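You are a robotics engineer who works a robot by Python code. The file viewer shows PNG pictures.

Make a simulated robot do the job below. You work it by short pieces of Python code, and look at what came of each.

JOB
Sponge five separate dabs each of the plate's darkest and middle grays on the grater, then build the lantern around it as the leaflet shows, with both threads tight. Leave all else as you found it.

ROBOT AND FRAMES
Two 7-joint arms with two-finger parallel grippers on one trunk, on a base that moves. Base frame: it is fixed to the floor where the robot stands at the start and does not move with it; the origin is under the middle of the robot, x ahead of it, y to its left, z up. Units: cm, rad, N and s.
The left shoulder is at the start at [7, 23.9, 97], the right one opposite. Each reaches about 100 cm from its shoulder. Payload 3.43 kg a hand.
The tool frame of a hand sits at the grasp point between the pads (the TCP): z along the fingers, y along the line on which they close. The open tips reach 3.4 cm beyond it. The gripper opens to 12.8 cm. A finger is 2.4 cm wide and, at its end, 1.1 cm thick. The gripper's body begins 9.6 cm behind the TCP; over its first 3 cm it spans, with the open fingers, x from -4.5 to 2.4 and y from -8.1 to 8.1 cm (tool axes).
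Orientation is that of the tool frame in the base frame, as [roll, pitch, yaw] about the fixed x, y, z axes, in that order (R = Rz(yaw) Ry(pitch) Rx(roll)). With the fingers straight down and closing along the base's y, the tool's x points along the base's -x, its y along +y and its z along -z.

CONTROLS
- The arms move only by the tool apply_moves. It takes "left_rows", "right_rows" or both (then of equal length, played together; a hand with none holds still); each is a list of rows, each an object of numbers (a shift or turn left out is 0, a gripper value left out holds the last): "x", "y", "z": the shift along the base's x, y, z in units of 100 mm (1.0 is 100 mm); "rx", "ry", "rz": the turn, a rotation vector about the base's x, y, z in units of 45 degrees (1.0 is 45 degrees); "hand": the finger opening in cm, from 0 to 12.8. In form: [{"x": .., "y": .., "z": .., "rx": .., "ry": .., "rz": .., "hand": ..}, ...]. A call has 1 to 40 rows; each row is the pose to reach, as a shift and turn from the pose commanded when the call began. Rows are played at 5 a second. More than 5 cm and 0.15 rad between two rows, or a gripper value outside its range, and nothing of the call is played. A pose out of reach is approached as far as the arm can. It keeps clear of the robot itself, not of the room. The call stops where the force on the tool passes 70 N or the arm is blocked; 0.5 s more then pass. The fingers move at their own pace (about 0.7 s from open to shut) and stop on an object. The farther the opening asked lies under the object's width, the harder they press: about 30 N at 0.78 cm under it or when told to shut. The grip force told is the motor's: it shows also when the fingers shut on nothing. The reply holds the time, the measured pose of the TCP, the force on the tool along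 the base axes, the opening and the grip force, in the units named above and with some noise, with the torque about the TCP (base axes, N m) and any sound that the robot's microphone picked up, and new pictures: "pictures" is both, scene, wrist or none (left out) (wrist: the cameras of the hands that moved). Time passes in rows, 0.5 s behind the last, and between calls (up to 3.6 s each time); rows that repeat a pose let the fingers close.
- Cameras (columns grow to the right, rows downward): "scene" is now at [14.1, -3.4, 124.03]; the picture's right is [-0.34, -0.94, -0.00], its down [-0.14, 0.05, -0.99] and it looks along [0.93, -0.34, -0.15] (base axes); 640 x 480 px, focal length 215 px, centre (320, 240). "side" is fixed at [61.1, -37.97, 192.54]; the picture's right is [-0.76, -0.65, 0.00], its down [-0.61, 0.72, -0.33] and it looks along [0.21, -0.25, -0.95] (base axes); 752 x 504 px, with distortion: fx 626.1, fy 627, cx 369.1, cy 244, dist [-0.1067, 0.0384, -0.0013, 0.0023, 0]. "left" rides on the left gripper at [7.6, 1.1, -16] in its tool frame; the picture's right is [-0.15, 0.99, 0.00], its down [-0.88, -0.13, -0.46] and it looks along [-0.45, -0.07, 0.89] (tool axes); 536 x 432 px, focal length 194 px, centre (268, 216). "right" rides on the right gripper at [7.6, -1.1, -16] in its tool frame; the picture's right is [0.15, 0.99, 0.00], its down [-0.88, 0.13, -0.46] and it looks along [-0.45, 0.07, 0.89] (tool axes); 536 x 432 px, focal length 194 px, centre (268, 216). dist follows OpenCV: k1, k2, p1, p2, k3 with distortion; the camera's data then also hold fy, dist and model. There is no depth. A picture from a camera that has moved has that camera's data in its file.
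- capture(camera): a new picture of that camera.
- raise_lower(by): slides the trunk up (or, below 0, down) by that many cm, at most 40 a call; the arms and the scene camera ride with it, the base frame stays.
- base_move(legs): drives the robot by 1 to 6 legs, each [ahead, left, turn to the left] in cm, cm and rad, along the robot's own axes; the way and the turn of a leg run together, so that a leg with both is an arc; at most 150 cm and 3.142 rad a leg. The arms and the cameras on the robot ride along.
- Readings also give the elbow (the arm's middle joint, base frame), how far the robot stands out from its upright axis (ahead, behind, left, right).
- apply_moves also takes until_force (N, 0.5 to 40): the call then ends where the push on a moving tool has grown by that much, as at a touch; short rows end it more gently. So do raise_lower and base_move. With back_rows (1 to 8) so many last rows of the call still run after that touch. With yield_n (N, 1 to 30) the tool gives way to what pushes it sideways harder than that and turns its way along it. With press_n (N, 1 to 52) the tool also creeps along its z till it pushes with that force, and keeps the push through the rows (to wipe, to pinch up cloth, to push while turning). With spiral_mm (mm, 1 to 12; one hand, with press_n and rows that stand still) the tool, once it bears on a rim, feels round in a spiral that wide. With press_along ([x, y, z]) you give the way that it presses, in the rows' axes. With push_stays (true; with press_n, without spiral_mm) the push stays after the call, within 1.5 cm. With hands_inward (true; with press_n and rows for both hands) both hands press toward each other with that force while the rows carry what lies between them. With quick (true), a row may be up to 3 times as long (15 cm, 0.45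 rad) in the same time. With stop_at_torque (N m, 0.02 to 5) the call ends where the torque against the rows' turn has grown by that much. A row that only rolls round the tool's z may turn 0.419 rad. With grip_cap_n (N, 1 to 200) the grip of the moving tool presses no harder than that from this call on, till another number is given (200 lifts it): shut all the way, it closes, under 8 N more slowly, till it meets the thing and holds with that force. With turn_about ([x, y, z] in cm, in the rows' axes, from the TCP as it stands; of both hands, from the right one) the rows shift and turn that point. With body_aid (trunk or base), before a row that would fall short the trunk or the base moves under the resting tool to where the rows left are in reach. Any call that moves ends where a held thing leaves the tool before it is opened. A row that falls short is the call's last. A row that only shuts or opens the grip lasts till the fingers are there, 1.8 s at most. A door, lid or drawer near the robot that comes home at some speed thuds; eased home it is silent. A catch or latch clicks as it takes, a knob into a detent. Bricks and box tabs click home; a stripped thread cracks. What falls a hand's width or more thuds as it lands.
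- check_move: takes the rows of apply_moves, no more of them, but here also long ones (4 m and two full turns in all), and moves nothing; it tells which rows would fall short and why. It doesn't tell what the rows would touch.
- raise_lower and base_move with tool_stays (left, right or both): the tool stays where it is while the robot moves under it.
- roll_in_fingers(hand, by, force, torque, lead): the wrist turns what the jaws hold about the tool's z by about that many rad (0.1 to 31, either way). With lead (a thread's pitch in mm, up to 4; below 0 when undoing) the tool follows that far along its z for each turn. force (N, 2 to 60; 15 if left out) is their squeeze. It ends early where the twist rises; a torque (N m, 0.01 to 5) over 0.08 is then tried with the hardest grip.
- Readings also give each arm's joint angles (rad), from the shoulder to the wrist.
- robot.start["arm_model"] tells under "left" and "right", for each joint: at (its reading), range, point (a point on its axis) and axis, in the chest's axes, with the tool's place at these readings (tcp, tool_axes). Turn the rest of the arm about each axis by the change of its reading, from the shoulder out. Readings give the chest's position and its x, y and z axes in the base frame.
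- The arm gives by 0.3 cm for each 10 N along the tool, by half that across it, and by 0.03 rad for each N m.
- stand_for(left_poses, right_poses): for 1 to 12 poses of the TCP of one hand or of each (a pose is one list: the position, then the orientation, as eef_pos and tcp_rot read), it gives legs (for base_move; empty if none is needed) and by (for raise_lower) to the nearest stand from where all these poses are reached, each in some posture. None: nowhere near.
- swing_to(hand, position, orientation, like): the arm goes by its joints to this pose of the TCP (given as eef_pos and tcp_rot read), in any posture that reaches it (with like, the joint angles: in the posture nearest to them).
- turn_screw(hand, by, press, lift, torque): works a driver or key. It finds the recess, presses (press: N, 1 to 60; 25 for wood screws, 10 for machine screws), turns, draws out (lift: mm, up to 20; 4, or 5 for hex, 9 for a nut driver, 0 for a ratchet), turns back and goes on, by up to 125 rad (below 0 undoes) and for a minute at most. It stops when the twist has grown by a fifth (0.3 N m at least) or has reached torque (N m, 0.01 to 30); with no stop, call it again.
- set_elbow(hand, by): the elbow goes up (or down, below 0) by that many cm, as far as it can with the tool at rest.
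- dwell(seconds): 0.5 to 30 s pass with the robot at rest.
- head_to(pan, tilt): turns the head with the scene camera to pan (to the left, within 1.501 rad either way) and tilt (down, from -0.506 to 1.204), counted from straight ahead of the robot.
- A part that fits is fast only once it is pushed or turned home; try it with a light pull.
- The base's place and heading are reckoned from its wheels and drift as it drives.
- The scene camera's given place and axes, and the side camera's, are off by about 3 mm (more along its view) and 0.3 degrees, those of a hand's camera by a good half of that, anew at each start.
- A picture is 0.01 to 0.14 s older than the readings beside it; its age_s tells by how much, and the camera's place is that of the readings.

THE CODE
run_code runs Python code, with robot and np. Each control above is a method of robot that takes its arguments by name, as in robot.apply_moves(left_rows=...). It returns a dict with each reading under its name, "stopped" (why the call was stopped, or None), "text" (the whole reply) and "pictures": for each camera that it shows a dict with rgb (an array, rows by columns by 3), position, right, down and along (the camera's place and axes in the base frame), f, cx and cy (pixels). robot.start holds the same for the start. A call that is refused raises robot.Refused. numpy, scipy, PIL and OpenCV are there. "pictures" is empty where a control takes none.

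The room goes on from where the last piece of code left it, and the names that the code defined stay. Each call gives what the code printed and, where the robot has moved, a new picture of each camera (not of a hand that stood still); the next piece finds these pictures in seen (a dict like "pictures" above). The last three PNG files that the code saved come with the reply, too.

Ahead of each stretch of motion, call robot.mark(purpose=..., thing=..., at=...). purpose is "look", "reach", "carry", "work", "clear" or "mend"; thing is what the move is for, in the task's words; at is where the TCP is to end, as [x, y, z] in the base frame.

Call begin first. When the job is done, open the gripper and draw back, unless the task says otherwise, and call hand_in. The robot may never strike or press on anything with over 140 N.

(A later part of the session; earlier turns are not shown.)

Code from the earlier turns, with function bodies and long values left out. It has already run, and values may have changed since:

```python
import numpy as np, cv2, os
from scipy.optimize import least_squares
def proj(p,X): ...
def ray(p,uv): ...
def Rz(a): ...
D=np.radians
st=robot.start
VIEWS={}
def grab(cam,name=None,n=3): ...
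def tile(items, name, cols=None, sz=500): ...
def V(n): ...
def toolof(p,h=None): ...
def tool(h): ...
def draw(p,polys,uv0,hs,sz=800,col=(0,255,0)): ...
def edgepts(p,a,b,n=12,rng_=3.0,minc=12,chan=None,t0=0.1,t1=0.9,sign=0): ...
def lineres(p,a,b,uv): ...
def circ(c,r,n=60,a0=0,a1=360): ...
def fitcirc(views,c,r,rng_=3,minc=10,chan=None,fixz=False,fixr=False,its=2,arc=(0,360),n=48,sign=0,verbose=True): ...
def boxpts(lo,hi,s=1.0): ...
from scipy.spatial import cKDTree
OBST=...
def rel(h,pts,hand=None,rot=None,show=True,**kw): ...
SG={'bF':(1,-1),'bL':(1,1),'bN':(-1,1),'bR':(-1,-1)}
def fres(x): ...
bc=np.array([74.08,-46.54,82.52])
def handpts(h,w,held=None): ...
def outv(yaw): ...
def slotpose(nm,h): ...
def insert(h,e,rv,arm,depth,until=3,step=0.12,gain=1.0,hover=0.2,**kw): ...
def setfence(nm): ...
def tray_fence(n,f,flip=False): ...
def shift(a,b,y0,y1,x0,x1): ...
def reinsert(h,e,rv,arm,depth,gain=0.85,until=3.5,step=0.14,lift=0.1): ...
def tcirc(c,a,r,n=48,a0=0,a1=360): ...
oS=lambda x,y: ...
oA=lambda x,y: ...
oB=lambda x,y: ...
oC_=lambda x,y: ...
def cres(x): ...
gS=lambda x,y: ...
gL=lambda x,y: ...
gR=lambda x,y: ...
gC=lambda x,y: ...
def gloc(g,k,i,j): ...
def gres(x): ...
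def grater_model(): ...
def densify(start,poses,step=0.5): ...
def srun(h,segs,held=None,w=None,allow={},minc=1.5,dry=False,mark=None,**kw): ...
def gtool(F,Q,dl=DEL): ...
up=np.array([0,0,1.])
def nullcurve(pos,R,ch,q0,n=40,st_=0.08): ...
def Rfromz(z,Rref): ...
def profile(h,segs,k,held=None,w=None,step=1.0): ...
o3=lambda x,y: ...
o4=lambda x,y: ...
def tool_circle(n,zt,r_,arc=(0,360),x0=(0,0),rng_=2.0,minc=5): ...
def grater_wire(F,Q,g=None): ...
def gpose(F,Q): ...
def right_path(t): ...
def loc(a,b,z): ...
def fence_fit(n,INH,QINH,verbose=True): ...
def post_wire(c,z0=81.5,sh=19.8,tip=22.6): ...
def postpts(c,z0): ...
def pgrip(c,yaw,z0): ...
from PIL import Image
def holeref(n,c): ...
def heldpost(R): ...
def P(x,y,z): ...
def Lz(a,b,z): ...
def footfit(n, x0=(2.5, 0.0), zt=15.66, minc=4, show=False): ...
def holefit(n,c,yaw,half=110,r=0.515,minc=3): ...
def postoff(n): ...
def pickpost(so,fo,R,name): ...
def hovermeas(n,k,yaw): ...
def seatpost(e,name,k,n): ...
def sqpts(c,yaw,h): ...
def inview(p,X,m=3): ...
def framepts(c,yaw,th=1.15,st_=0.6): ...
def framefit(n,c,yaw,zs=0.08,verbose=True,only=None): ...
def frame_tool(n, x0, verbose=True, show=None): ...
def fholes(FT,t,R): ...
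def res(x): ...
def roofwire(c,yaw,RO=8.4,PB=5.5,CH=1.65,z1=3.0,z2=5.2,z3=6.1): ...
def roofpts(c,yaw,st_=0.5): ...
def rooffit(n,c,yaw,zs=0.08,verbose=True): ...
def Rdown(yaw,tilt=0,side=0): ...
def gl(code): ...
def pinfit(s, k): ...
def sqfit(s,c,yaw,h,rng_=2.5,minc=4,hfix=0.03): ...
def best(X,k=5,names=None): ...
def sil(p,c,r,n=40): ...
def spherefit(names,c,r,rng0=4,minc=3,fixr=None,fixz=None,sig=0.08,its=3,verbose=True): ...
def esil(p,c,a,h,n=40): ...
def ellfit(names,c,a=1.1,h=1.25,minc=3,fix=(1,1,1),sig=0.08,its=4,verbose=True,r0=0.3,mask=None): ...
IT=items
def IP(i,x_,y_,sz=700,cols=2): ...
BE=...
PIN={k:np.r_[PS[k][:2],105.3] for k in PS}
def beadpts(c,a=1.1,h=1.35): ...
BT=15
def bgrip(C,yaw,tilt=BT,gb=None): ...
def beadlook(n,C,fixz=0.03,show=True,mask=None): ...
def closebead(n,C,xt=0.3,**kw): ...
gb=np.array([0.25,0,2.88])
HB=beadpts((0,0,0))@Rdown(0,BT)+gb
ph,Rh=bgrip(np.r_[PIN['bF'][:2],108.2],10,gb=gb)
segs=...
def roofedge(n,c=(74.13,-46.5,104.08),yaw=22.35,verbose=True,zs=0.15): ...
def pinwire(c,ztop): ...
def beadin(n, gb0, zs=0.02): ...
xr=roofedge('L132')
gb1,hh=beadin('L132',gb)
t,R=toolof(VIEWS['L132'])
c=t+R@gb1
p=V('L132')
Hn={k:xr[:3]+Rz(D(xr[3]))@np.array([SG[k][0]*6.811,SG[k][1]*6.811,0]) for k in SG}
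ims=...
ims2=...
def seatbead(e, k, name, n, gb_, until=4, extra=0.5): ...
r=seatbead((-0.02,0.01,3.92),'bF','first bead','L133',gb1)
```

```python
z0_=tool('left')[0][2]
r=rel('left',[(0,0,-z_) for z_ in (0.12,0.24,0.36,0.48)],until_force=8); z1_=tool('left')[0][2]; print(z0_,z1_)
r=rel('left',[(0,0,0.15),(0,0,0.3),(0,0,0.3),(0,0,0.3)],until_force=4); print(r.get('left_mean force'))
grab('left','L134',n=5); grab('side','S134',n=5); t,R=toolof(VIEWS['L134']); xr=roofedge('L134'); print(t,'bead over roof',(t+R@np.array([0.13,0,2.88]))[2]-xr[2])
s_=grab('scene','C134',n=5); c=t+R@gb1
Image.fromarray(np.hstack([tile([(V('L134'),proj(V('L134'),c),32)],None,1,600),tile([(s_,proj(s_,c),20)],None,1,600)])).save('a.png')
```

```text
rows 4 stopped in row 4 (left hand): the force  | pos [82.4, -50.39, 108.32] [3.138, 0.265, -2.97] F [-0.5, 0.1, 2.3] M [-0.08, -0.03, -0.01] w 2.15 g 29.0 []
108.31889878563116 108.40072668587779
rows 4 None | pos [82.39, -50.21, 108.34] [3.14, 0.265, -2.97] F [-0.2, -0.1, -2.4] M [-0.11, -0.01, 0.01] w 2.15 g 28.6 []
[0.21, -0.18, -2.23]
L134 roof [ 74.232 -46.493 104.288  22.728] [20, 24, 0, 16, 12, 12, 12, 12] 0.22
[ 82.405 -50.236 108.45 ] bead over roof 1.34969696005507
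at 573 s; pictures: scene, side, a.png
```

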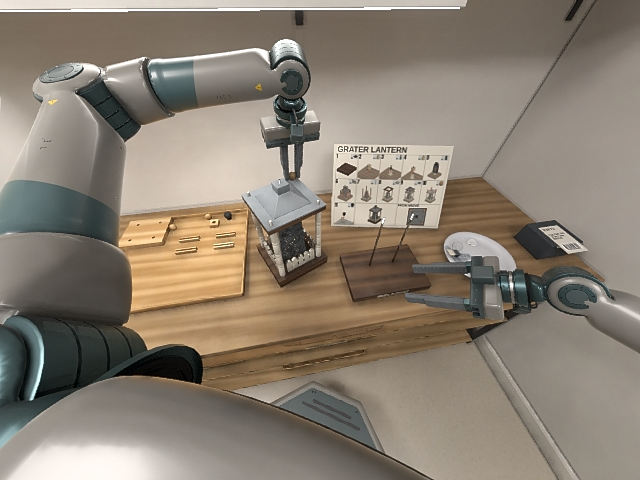

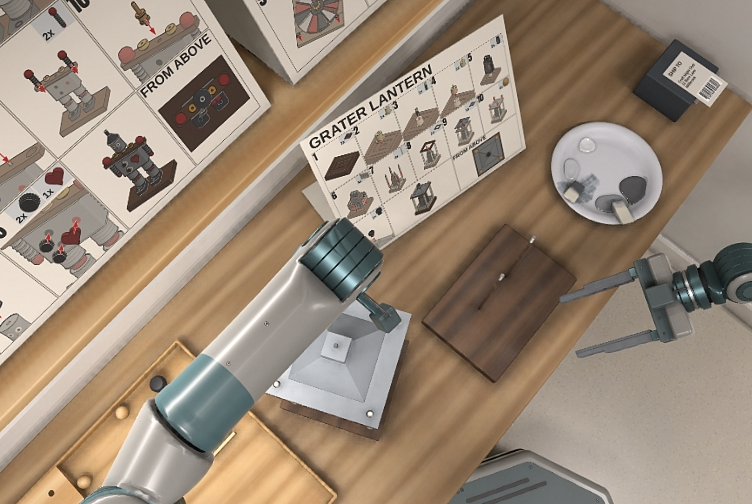

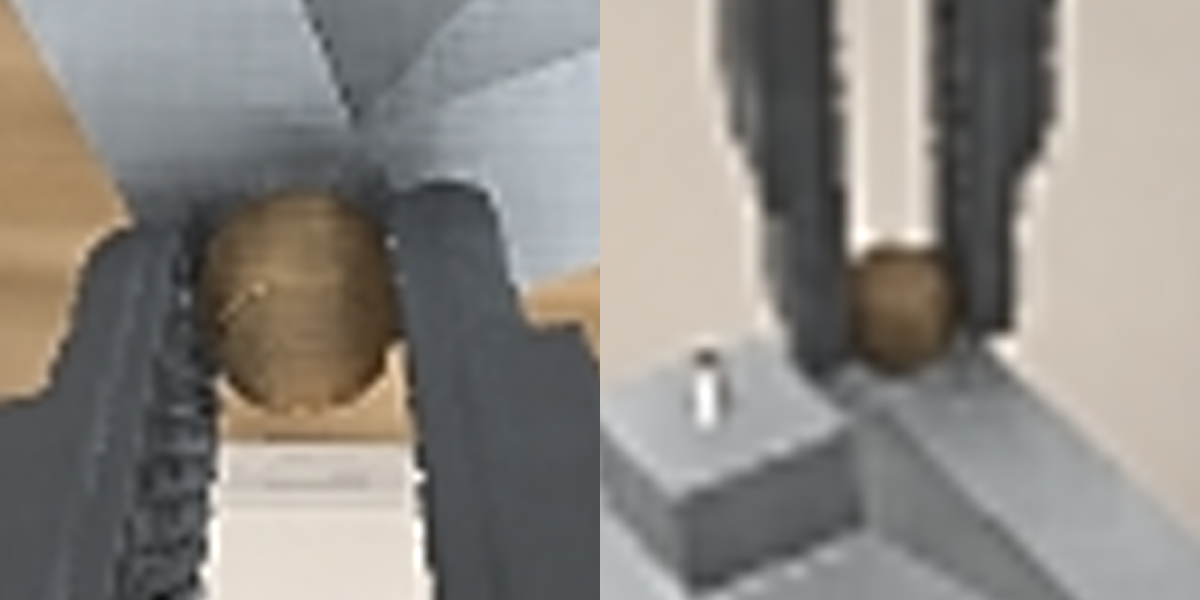

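```python
ims=[]
for n in ('L130','L109','L96'):
    p=V(n); W_=[np.array([[xw,-28,z_],[xw,-2,z_]]) for xw,z_ in ((101.6,79.6),(101.6,81.15),(102.05,81.15))]; W_=[np.linspace(w_[0],w_[1],20) for w_ in W_]
    Bk=[np.linspace([88,-1.5,z_],[101,-1.5,z_],12) for z_ in (79.6,81.5)]
    X=np.array([98.5,-10,80.5]); ims.append(draw(p,[w_[[inview(p,q) for q in w_]] for w_ in W_+Bk if sum(inview(p,q) for q in w_)>1]+[esil(p,BE[k],1.12,1.4) for k in ('b1','b3')],proj(p,X),11*194/((X-p['position'])@p['along']),750))
Image.fromarray(np.hstack(ims[:2])).save('a.png'); Image.fromarray(ims[2]).save('b.png')
for k in ('b1','b3'): ellfit(['L130','L131','L109','L117','L96'],BE[k],1.12,1.42,fix=(0.03,0.01,0.03),r0=0.2)
```

```text
[96.378 -2.844 80.748  1.063  1.471] [38, 40, 35, 34, 34] 0.018
[ 99.842 -15.522  80.752   1.125   1.436] [38, 39, 38, 35, 40] 0.02
at 573 s; pictures: a.png, b.png
```

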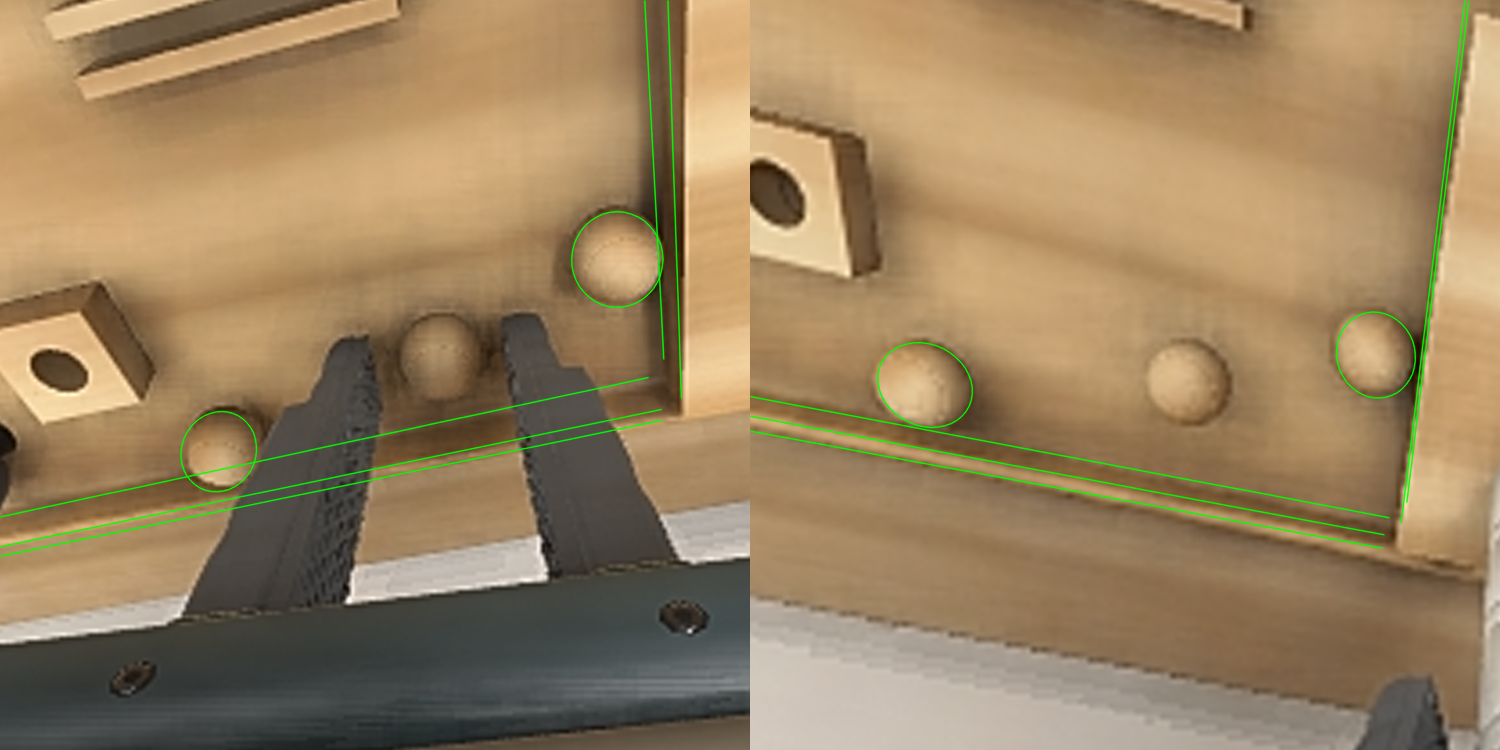

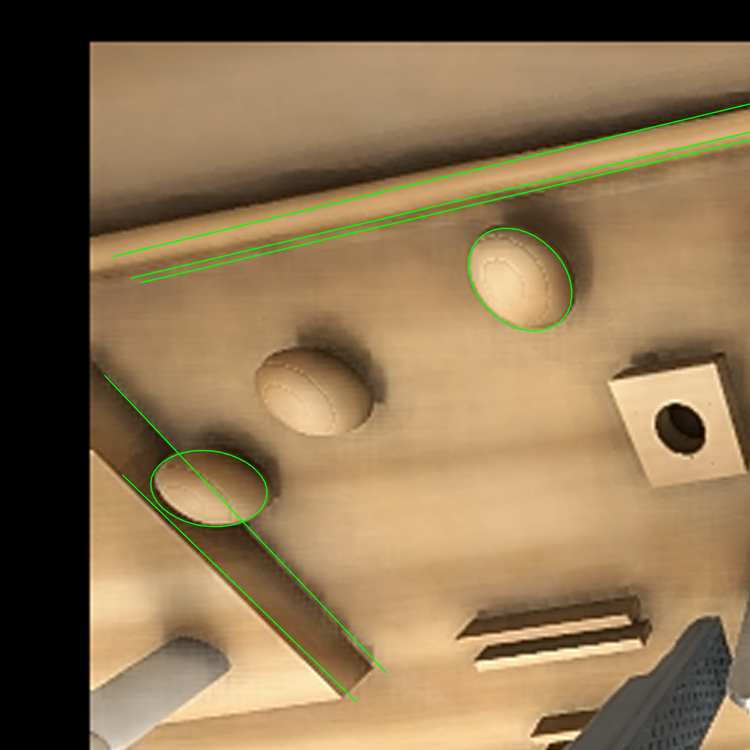

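```python
BE['b1']=np.array([96.4,-2.84,80.75]); BE['b3']=np.array([99.84,-15.53,80.75])
OBST['farwall']=boxpts([101.8,-29.5,79.6],[102.25,15,81.1],0.4); OBST['block']=boxpts([87.4,-1.42,79.6],[102.5,14.4,81.5],0.4)
OBST['bead_bF']=beadpts(np.r_[PIN['bF'][:2],105.35])
t,R=tool('left'); pb,Rb=bgrip(BE['b3'],0,gb=(0.15,0,2.8)); t1=t-0.15*up
s1=[([(t1,R)],1,1),([(t1,R,3.6)],1,1),2,([(t1-R[:,2]*4.8,R,3.6)],2.4,2)]
s2=[([(P(80.8,-29,112.6),Rdown(5,BT),3.6,5),(P(85.5,-20,98),Rdown(0,BT),3.7,8),(pb+6*up-P(0.5,0,0),Rb,3.7,3),(pb+1*up,Rb,3.7)],4,3),([(pb,Rb,3.7)],0.6,1),1]
for k in ('roof','bead_bF','p_bL','shelf','b3','farwall','capblock'): profile('left',s1+s2,k,None,None,step=4)
r=srun('left',s1,allow={'roof':0.15,'bead_bF':0,'p_bF':0.3,'frame':0.5},minc=2.3,mark=('clear','first bead'))
if r: r=srun('left',s2,allow={'b3':0.6,'table':0.6,'farwall':0.4,'capblock':0.8},minc=2.3,mark=('reach','second bead'))
if r:
    grab('left','L135',n=5); grab('side','S135',n=6); grab('scene','C135',n=6); C=beadlook('L135',BE['b3'])
    print('roof from above',sqfit(V('S135'),(74.1,-46.5,104.08),22.3,8.41))
    Image.fromarray(tile([(V('S135'),proj(V('S135'),bc+21*up),90),(V('C135'),proj(V('C135'),bc+14*up),60)],None,2,700)).save('b.png')
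```

```text
roof [0.6, 0.6, 0.6, 0.6, 1.8, 3.3, 4.0, 4.1, 4.4, 4.9, 5.1, 5.2, 5.3, 6.2, 7.8, 9.1, 7.9, 8.6, 10.7, 13.1, 15.6, 17.8, 18.1, 17.9, 17.9, 17.8, 17.8]
bead_bF [0.1, 0.6, 0.6, 0.6, 0.8, 2.4, 3.5, 3.1, 3.1, 5.1, 8.5, 12.1, 15.7, 18.6, 18.6, 18.9, 19.7, 21.0, 22.4, 23.9, 25.8, 27.4, 28.0, 28.2, 28.3, 28.5, 28.5]
p_bL [11.0, 9.9, 9.9, 9.9, 10.0, 10.3, 10.6, 9.5, 7.3, 4.9, 4.5, 4.6, 5.6, 7.6, 9.1, 9.0, 8.7, 10.2, 12.3, 14.7, 17.2, 19.1, 19.4, 19.5, 19.5, 19.4, 19.4]
shelf [4.8, 4.8, 4.8, 4.8, 4.9, 4.8, 4.9, 4.9, 5.0, 5.2, 5.3, 5.5, 5.5, 5.5, 5.5, 5.9, 7.7, 9.9, 12.4, 14.5, 16.6, 19.4, 21.9, 23.2, 23.7, 24.2, 24.2]
b3 [42.6, 41.8, 41.8, 41.8, 42.6, 44.3, 45.2, 44.3, 42.6, 40.2, 38.0, 36.1, 34.1, 31.1, 27.5, 23.9, 20.2, 16.5, 12.8, 9.4, 6.4, 3.4, 1.3, 0.8, 0.7, 0.7, 0.7]
farwall [35.3, 34.8, 34.8, 34.8, 35.8, 37.9, 38.9, 38.3, 37.3, 35.9, 35.0, 34.5, 33.8, 31.6, 28.5, 25.4, 22.1, 18.6, 15.0, 11.4, 7.9, 4.4, 1.8, 0.7, 0.5, 0.5, 0.5]
capblock [38.2, 37.4, 37.4, 37.4, 38.3, 40.1, 41.0, 40.2, 38.5, 36.3, 34.3, 32.7, 31.0, 28.2, 24.7, 21.2, 17.8, 14.3, 11.2, 8.4, 6.3, 3.7, 1.8, 1.6, 1.5, 1.3, 1.3]
7 rows; clearance {'p_bF': (0.2, (82, -50, 108)), 'frame': (1.1, (82, -50, 108)), 'roof': (0.6, (82, -50, 108)), 'bead_bF': (0.1, (82, -50, 108))}
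NOT RUN: {'p_bF': (0.2, 0)} every row is in reach 38.6
at 573 s; pictures: scene, side
```

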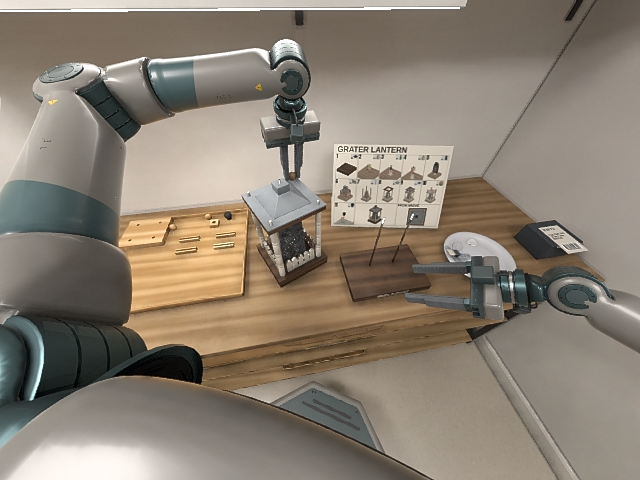

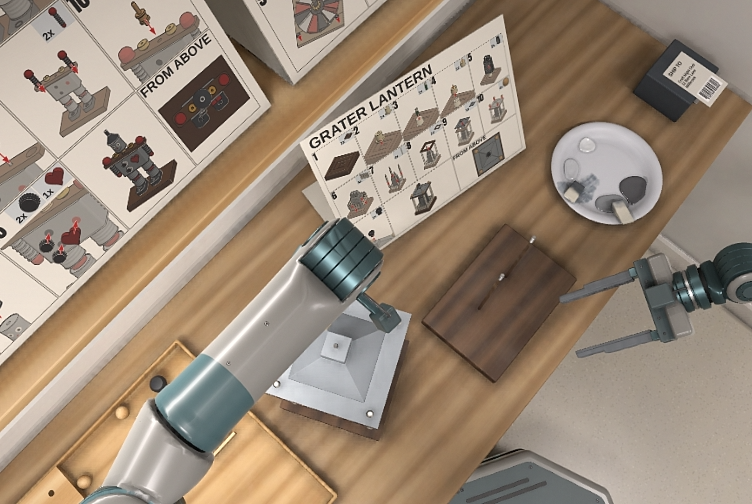

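```python
r=srun('left',s1,allow={'roof':0.15,'bead_bF':0,'p_bF':0.1,'frame':0.5},minc=2.3,mark=('clear','first bead'))
if r: r=srun('left',s2,allow={'b3':0.6,'table':0.6,'farwall':0.4,'capblock':0.8},minc=2.3,mark=('reach','second bead'))
if r:
    grab('left','L135',n=5); grab('side','S135',n=6); grab('scene','C135',n=6); C=beadlook('L135',BE['b3'])
    print('roof from above',sqfit(V('S135'),(74.1,-46.5,104.08),22.3,8.41))
    Image.fromarray(tile([(V('S135'),proj(V('S135'),bc+21*up),90),(V('C135'),proj(V('C135'),bc+14*up),60)],None,2,700)).save('b.png')
```

```text
7 rows; clearance {'p_bF': (0.2, (82, -50, 108)), 'frame': (1.1, (82, -50, 108)), 'roof': (0.6, (82, -50, 108)), 'bead_bF': (0.1, (82, -50, 108))}
None [81.23, -50.25, 113.08] [3.14, 0.265, -2.969] F [-0.1, -0.6, 0.6] w 3.67 q [1.895, 0.794, -1.581, 1.859, -1.552, 1.777, -1.37] elb [73.94, -17.58, 130.32] []
20 rows; clearance {'bead_bF': (3.1, (81, -47, 113)), 'knob': (3.2, (99, -16, 83)), 'capblock': (1.3, (99, -16, 83)), 'b3': (0.7, (99, -16, 84)), 'table': (0.7, (99, -16, 83)), 'farwall': (0.5, (99, -16, 84))}
None [99.13, -15.6, 83.35] [3.138, 0.262, 3.14] F [-0.3, 0.2, -0.6] w 3.67 q [1.485, 1.323, -1.838, 1.449, -1.745, 1.023, -2.372] elb [66.38, 1.69, 117.98] []
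[ 99.857 -15.535  80.753   1.146   1.419] [37] 0.011
bead in tool [0.111 0.112 2.736] tool [ 99.254 -15.65   83.424]
roof from above (array([ 74.202, -46.527,  22.402,   8.42 ]), [24, 23, 24, 24])
at 580 s; pictures: scene, left, side, a.png, b.png
```

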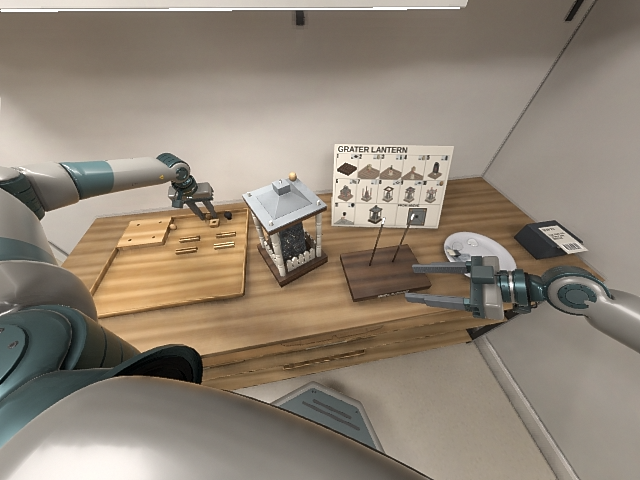

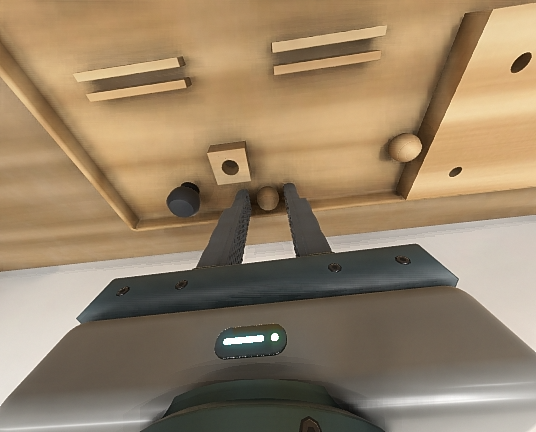

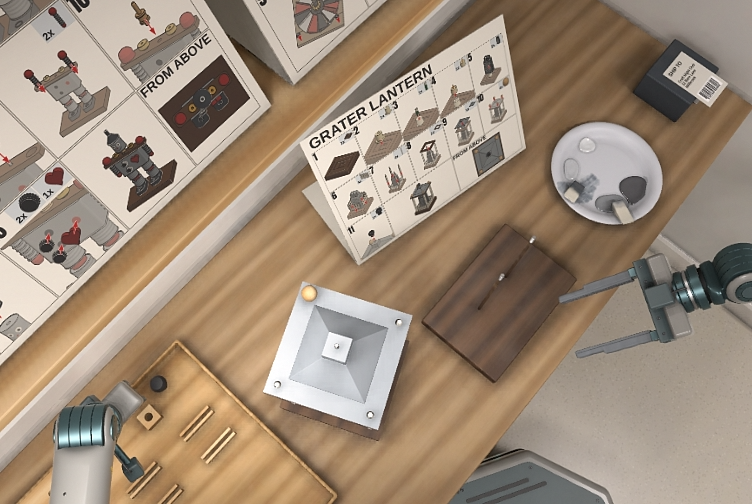

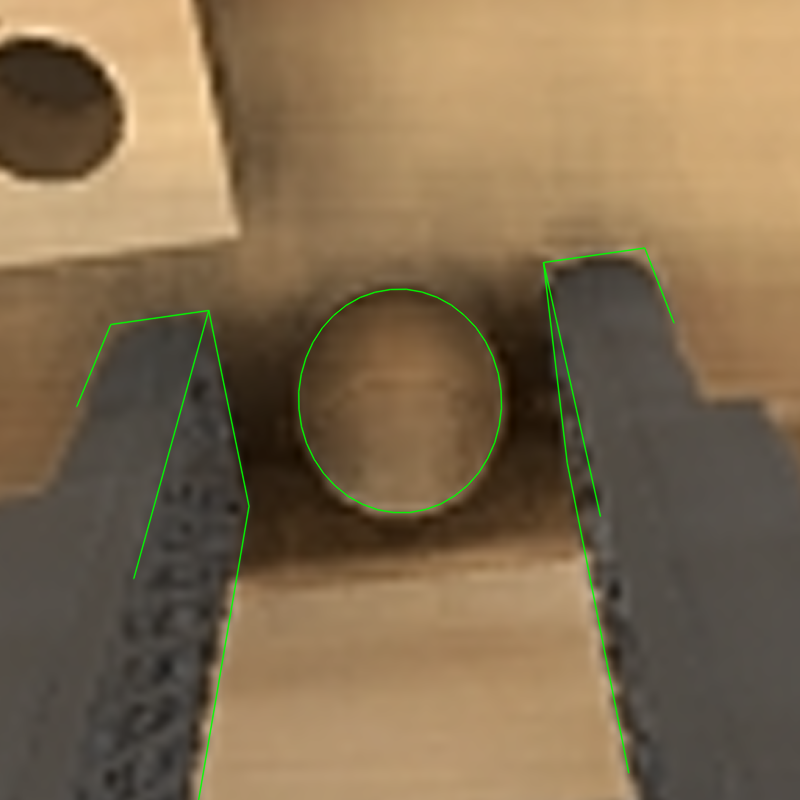

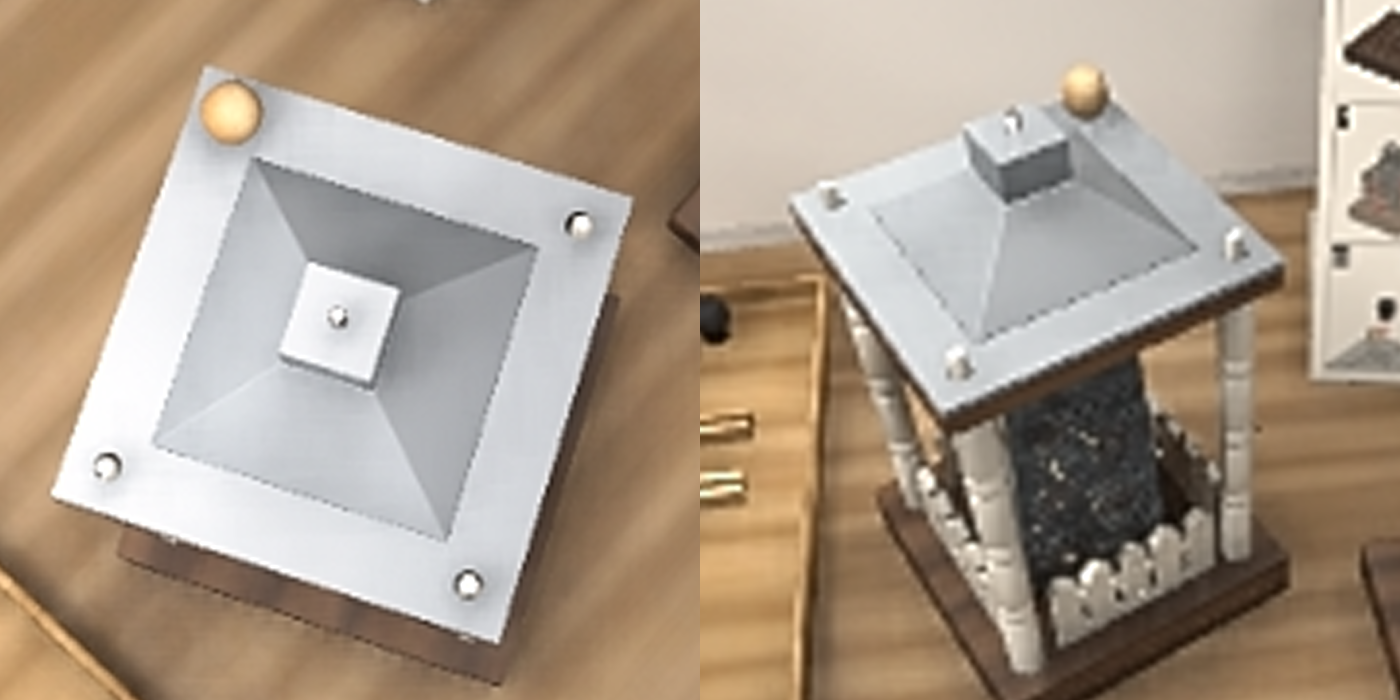

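```python
r=closebead('L135',C,xt=0.12)
assert 2.0<r['left_width']<2.35 and not r['stopped']
grab('left','L136',n=5); tz=np.mean([toolof(VIEWS['L136'])[0][2],toolof(VIEWS['L135'])[0][2],r['left_eef_pos'][2],83.35]); gz=((tz-80.75)-0.12*np.sin(D(15)))/np.cos(D(15)); print(tz,gz)
gb,_=beadin('L136',(0.12,0,gz)); OBST.pop('b3',None); HB=beadpts((0,0,0))@Rdown(0,BT)+gb
t,R=tool('left'); ph,Rh=bgrip(np.r_[PIN['bL'][:2],108.2],2,gb=gb)
segs=[([(t+5*up-P(0.5,0,0),R,None,3),(P(84,-20,99),Rdown(0,BT),None,8),(P(78.5,-27,112),Rh,None,4),(ph+P(0,2.5,1.2),Rh,None,2),(ph,Rh)],3.8,4),1]
for k in ('roof','p_bL','shelf'): profile('left',segs,k,HB,2.2,step=4)
r=srun('left',segs,HB,2.2,allow={'table':0.3,'farwall':0.3,'capblock':1,'p_bL':1.2},minc=2.6,mark=('carry','second bead'))
def beadhover(n,k,gb_):
    xr_=roofedge(n); g_,h_=beadin(n,gb_); t_,R_=toolof(VIEWS[n]); c_=t_+R_@g_; p_=V(n); Hk=xr_[:3]+Rz(D(xr_[3]))@np.array([SG[k][0]*6.811,SG[k][1]*6.811,0])
    tip=fitcirc([p_],Hk+1.2*up,0.27,rng_=1.5,minc=1.5,fixz=True,fixr=True,verbose=False,its=3)
    print('hole-bead',Hk-c_,'tip-bead',tip[:2]-c_[:2]); global IT; IT=[(p_,proj(p_,Hk+0.6*up),11)]*3
    Image.fromarray(np.hstack([tile(IT[:1],None,1,500),draw(p_,[circ(Hk,0.5),circ(tip[:3],0.27)],IT[0][1],11,500),draw(p_,[esil(p_,c_,1.125,h_)],proj(p_,c_-1.2*up),26,500)])).save('a.png')
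    return xr_,g_,c_,Hk
if r: grab('left','L137',n=6); xr,gb1,c,Hk=beadhover('L137','bL',gb)
```

```text
shift [0.008 0.096 0.   ]
rows 6 None | pos [99.18, -15.56, 83.37] [3.141, 0.26, 3.139] F [-0.1, 0.5, 1.3] M [0.01, -0.01, 0.02] w 2.15 g 28.6 []
83.37995122671776 2.690571957569445
bead in tool [0.152 0.013 2.691] h 1.47 31
roof [17.8, 18.0, 17.0, 14.6, 12.5, 10.4, 8.7, 8.2, 9.4, 9.3, 7.8, 6.2, 4.6, 4.0, 3.3, 2.5, 2.5]
p_bL [19.4, 19.2, 18.3, 16.3, 14.1, 12.0, 10.2, 9.1, 9.5, 10.7, 9.4, 7.0, 4.2, 3.0, 2.1, 1.7, 1.7]
shelf [23.4, 21.5, 19.0, 16.7, 14.5, 12.4, 10.1, 8.3, 7.4, 7.5, 7.9, 8.4, 9.0, 9.4, 9.6, 9.7, 9.7]
17 rows; clearance {'capblock': (1.4, (99, -16, 84)), 'farwall': (0.6, (99, -16, 84)), 'table': (0.9, (99, -16, 84)), 'roof': (2.5, (77, -38, 111)), 'frame': (3.4, (77, -38, 111)), 'p_bL': (1.7, (77, -38, 111))}
NOT RUN: {'roof': (2.5, 103)} every row is in reach 44.8
at 581 s; pictures: scene, left, side
```

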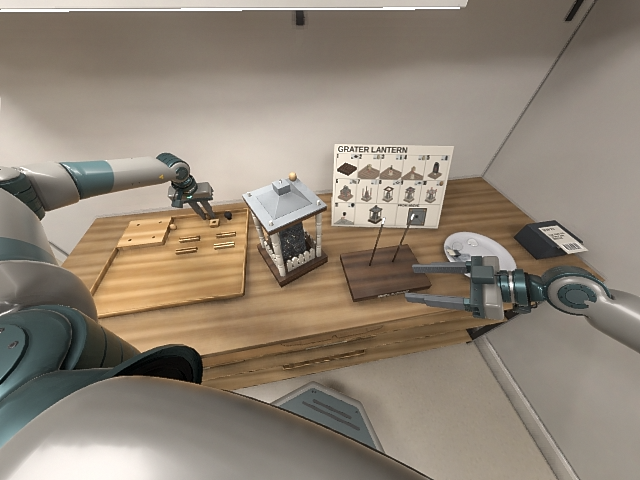

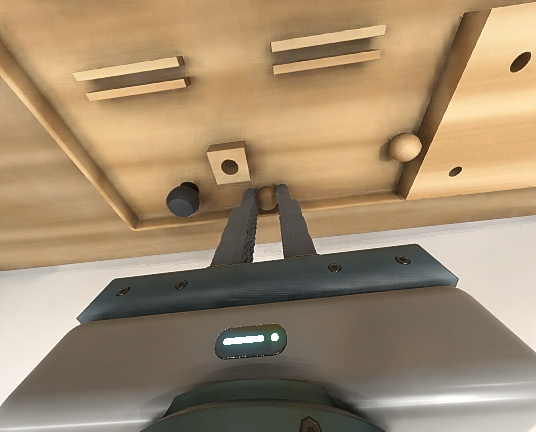

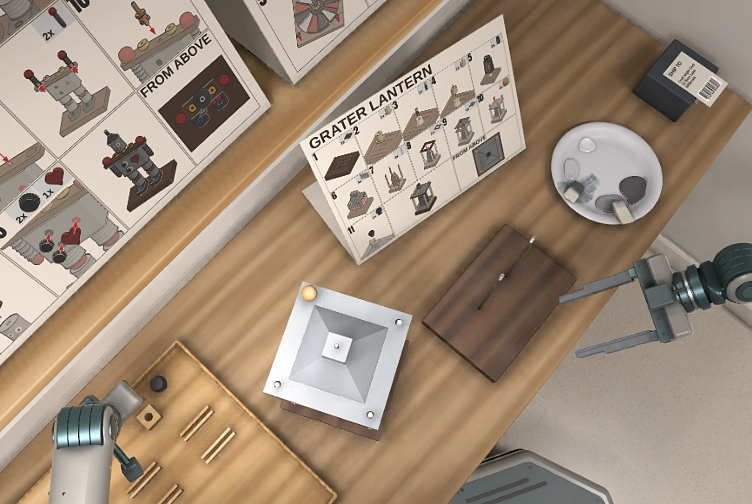

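```python
tr_=cKDTree(roofpts((74.15,-46.5,104.08),22.35,0.15))
for k,yaws in (('bL',(2,15,22,30,40,55,67)),('bR',(22,40,67,90,100,112)),('bN',(-23,0,22,45,67,90,112,125,140))):
    out=[]
    for yw in yaws:
        ph,Rh=bgrip(np.r_[PIN[k][:2],105.38],yw,gb=gb); out.append((yw,[round(float(tr_.query(handpts('left',w_)@Rh.T+ph)[0].min()),2) for w_ in (2.2,3.4)]))
    print(k,out)
```

```text
bL [(2, [0.18, 0.09]), (15, [0.34, 0.35]), (22, [0.35, 0.35]), (30, [0.35, 0.35]), (40, [0.34, 0.34]), (55, [0.34, 0.35]), (67, [0.35, 0.35])]
bR [(22, [0.35, 0.35]), (40, [0.34, 0.35]), (67, [0.35, 0.38]), (90, [0.34, 0.35]), (100, [0.34, 0.35]), (112, [0.35, 0.35])]
bN [(-23, [0.35, 0.43]), (0, [0.35, 0.35]), (22, [0.35, 0.35]), (45, [0.35, 0.29]), (67, [0.35, 0.15]), (90, [0.14, 0.06]), (112, [0.35, 0.34]), (125, [0.35, 0.35]), (140, [0.35, 0.34])]
at 581 s; pictures: none, as the robot has not moved
```

```python
t,R=tool('left'); ph,Rh=bgrip(np.r_[PIN['bL'][:2],108.2],25,gb=gb)
segs=[([(t+5*up-P(0.5,0,0),R,None,3),(P(84,-20,99),Rdown(10,BT),None,8),(P(78.5,-27,112),Rdown(21,BT),None,4),(ph+P(0,2.5,1.2),Rh,None,2),(ph,Rh)],3.8,4),1]
r=srun('left',segs,HB,2.2,allow={'table':0.3,'farwall':0.3,'capblock':1,'p_bL':1.2},minc=2.6,mark=('carry','second bead'))
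if r: grab('left','L137',n=6); xr,gb1,c,Hk=beadhover('L137','bL',gb)
```

```text
17 rows; clearance {'capblock': (1.4, (99, -16, 84)), 'farwall': (0.6, (99, -16, 84)), 'table': (0.9, (99, -16, 84)), 'roof': (2.9, (77, -38, 111)), 'frame': (3.4, (77, -38, 111)), 'p_bL': (1.7, (77, -38, 111))}
None [77.3, -37.77, 111.05] [-3.14, 0.263, -2.71] F [-0.1, -0.8, 0.1] w 2.15 q [1.906, 1.063, -1.571, 2.136, -1.513, 1.85, -1.103] elb [71.03, -6.96, 127.75] []
L137 roof [ 74.219 -46.542 104.186  22.573] [18, 26, 5, 28, 12, 12, 12, 12] 0.2
bead in tool [ 0.125 -0.001  2.691] h 1.5 31
hole-bead [ 0.072  0.045 -4.272] tip-bead [-0.06   0.072]
at 586 s; pictures: scene, left, side, a.png
```

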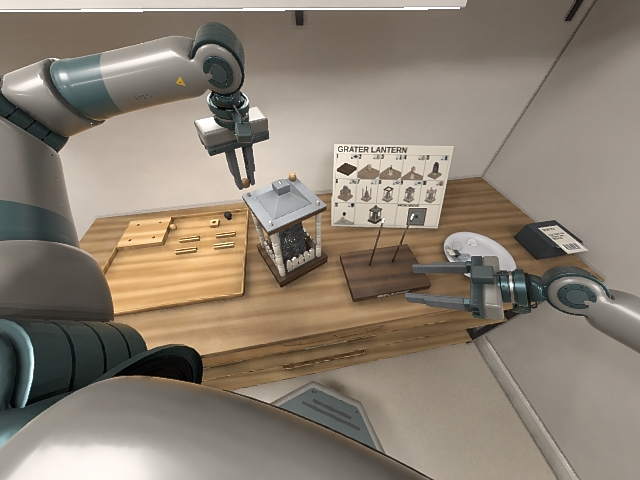

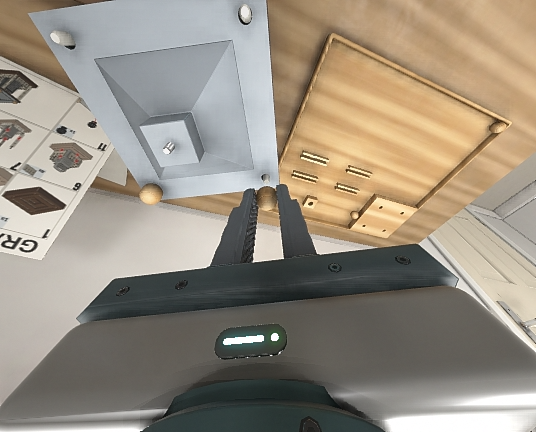

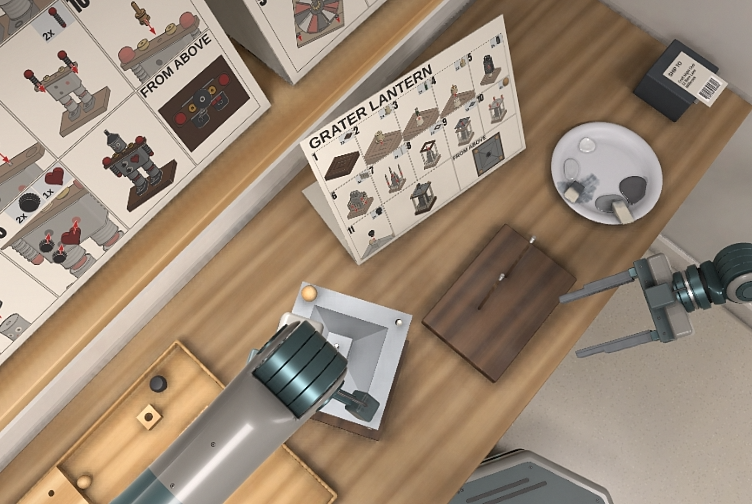

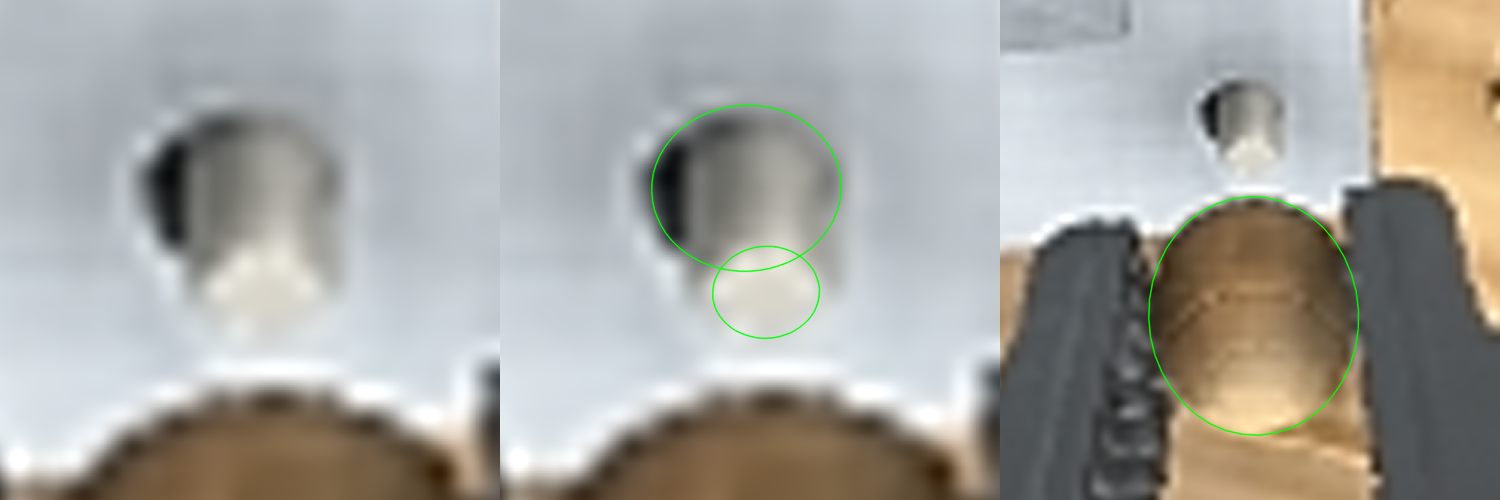

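```python
r=seatbead((0.0,0.085,4.27),'bL','second bead','L138',gb1,until=7)
```

```text
rows 15 stopped in row 7 (left hand): the force  | pos [77.34, -37.93, 109.19] [-3.14, 0.263, -2.71] F [-0.2, -0.4, -0.2] M [0.0, 0.02, 0.01] w 2.13 g 28.1 []
L138 roof [ 74.245 -46.766 104.118  22.712] [18, 26, 0, 24, 11, 12, 12, 12] 0.21
bead in tool [0.153 0.019 2.691] h 1.47 31
down 1.9 of 3.12 bead centre over roof 2.44 [ 77.907 -37.802 106.554]
at 588 s; pictures: scene, left, side, a.png
```

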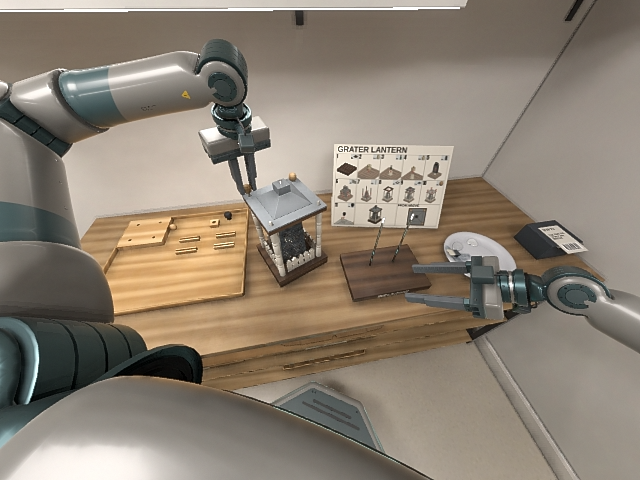

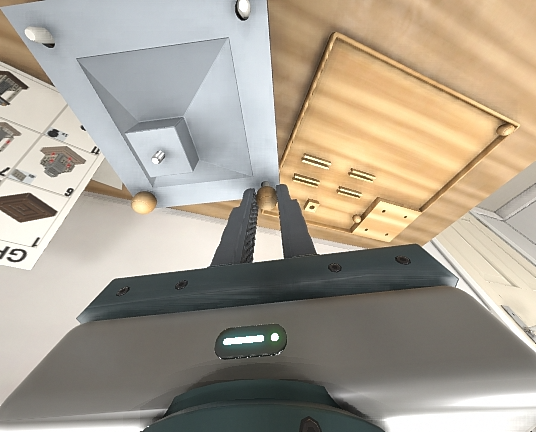

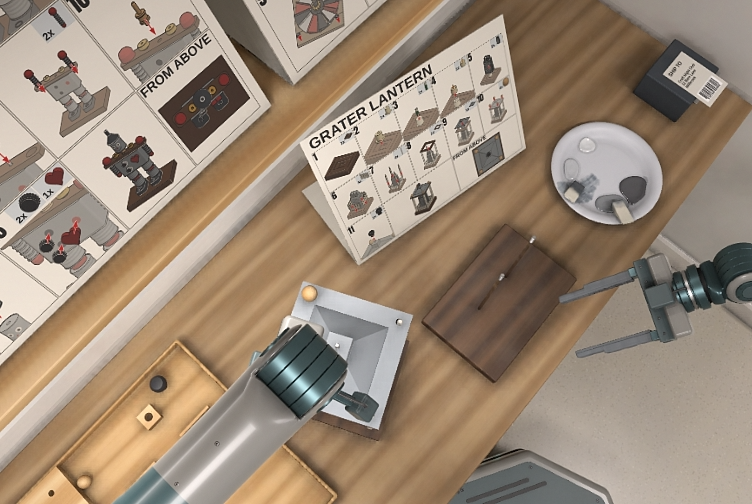

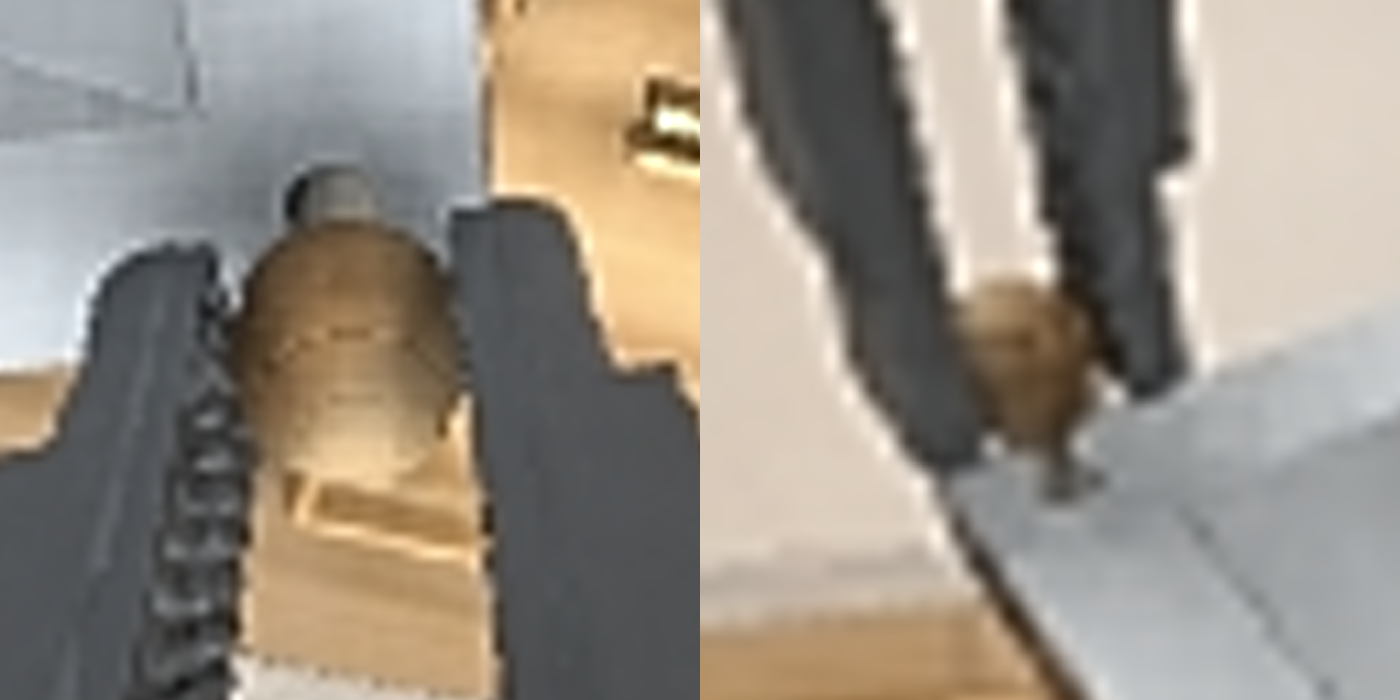

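```python
grab('side','S138',n=6); grab('scene','C138',n=8)
for n in ('L137','L138'):
    xr_=roofedge(n,verbose=False); Hk_=xr_[:3]+Rz(D(xr_[3]))@np.array([6.811,-6.811,0]); print(n,'roof',xr_)
    for dz in (1.2,1.35):
        x_=ellfit([n],Hk_+dz*up,1.125,1.42,fix=(0.001,0.02,0.1),sig=1e-4,r0=0.25,verbose=False); print('  dz',dz,'first bead - hole',x_[:3]-Hk_,x_[3:5])
s0=V('S135'); xs,_=sqfit(s0,(74.1,-46.5,104.08),22.3,8.41); Hs=np.r_[xs[:2],104.08]+Rz(D(xs[2]))@np.array([6.811,-6.811,0])
for dz in (1.2,1.35):
    x_=ellfit(['S135'],Hs+dz*up,1.125,1.42,fix=(0.001,0.02,0.02),sig=1e-4,r0=0.25,verbose=False); print('side dz',dz,x_[:3]-Hs,x_[3:5])
print('roof before',xs,'now',sqfit(V('S138'),(74.2,-46.5,104.08),22.4,8.41,rng_=1.5))
p=V('L138'); t,R=toolof(VIEWS['L138']); xr=roofedge('L138',verbose=False); Hk=xr[:3]+Rz(D(xr[3]))@np.array([6.811,6.811,0]); g_,h_=beadin('L138',gb1); c=t+R@g_
def seam(c,dz,r_): return circ(c+dz*up,r_,30)
cu=np.r_[c[:2],xr[2]]; sc_=V('C138')
Image.fromarray(np.hstack([tile([(p,proj(p,c-0.7*up),18)],None,1,560),draw(p,[circ(cu,0.4),esil(p,c,1.125,h_),seam(c,0.8,0.92)],proj(p,c-0.7*up),18,560),draw(sc_,[circ(cu,0.4),esil(sc_,c,1.125,h_)],proj(sc_,c-0.7*up),12,560)])).save('a.png')
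```

```text
L137 roof [ 74.219 -46.542 104.186  22.573]
  dz 1.2 first bead - hole [-0.271  0.04   1.2  ] [1.135 1.368]
  dz 1.35 first bead - hole [-0.399  0.105  1.35 ] [1.127 1.354]
L138 roof [ 74.245 -46.766 104.118  22.712]
  dz 1.2 first bead - hole [-0.313  0.123  1.2  ] [1.146 1.332]
  dz 1.35 first bead - hole [-0.344  0.28   1.35 ] [1.021 1.428]
side dz 1.2 [0.001 0.054 1.2  ] [1.035 1.419]
side dz 1.35 [-0.034 -0.013  1.35 ] [1.02  1.421]
roof before [ 74.202 -46.527  22.402   8.42 ] now (array([ 74.18 , -46.603,  22.467,   8.419]), [17, 23, 24, 18])
bead in tool [0.153 0.019 2.691] h 1.47 31
at 588 s; pictures: a.png
```

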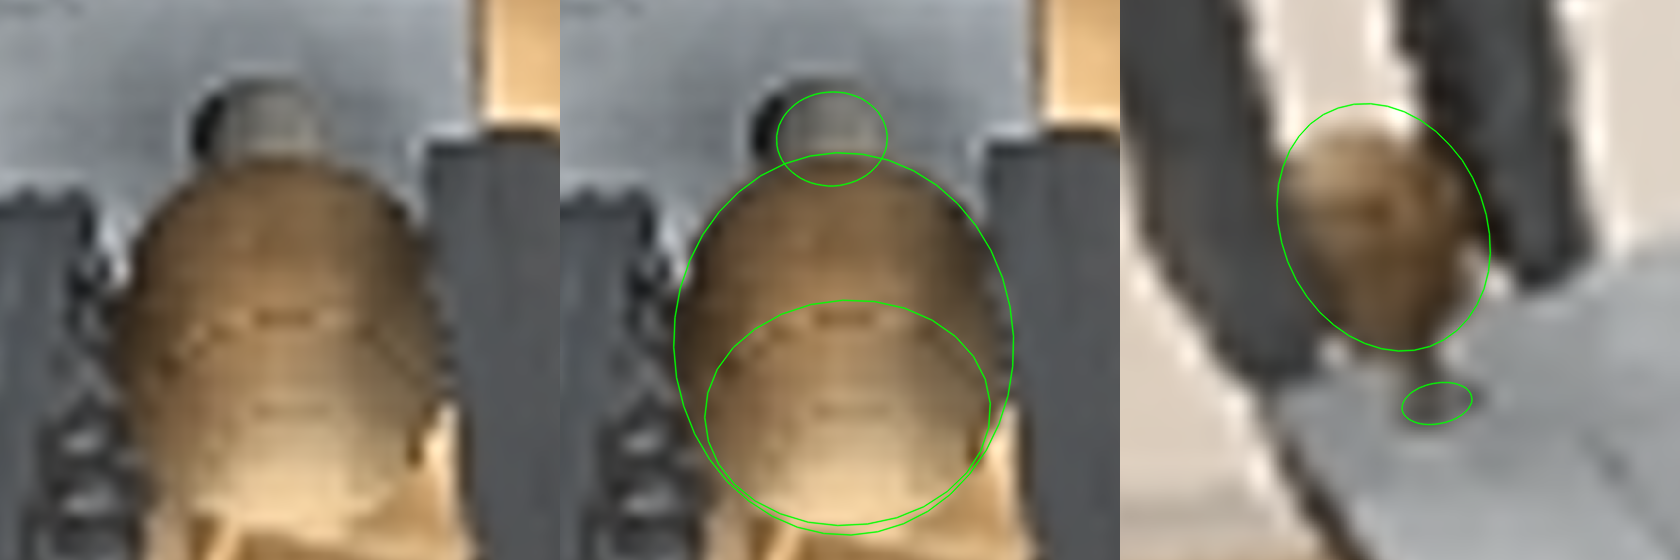

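```python
zb=tool('left')[0][2]; d=outv(25)*0.17
robot.mark(purpose='work',thing='second bead onto its pin',at=[77.2,-38.0,107.9])
r=rel('left',[d*0.5+0.2*up,d+0.2*up]+[d+z_*up for z_ in np.arange(0.05,-1.85,-0.15)],until_force=7)
def beadcheck(n,gb_,zb):
    grab('left',n,n=5); t_,R_=toolof(VIEWS[n]); s_=grab('scene',n=5); xr_=roofedge(n); g_,h_=beadin(n,gb_); c_=t_+R_@g_; print('down',round(zb-t_[2],2),'bead centre over roof',round(c_[2]-xr_[2],2),c_)
    Image.fromarray(np.hstack([tile([(V(n),proj(V(n),c_),32)],None,1,600),tile([(s_,proj(s_,c_),20)],None,1,600)])).save('a.png')
beadcheck('L139',gb1,zb)
```

```text
rows 15 stopped in row 14 (left hand): the force | pos [77.21, -37.9, 108.22] [-3.138, 0.266, -2.709] F [0.1, 0.0, -0.5] M [-0.07, -0.1, -0.01] w 2.13 g 28.2 ['heard: snap']
L139 roof [ 74.274 -46.52  104.238  22.388] [18, 26, 0, 23, 11, 12, 12, 12] 0.25
bead in tool [ 0.135 -0.007  2.691] h 1.48 26
down 0.99 bead centre over roof 1.33 [ 77.803 -37.645 105.569]
at 591 s; pictures: scene, left, side, a.png
```

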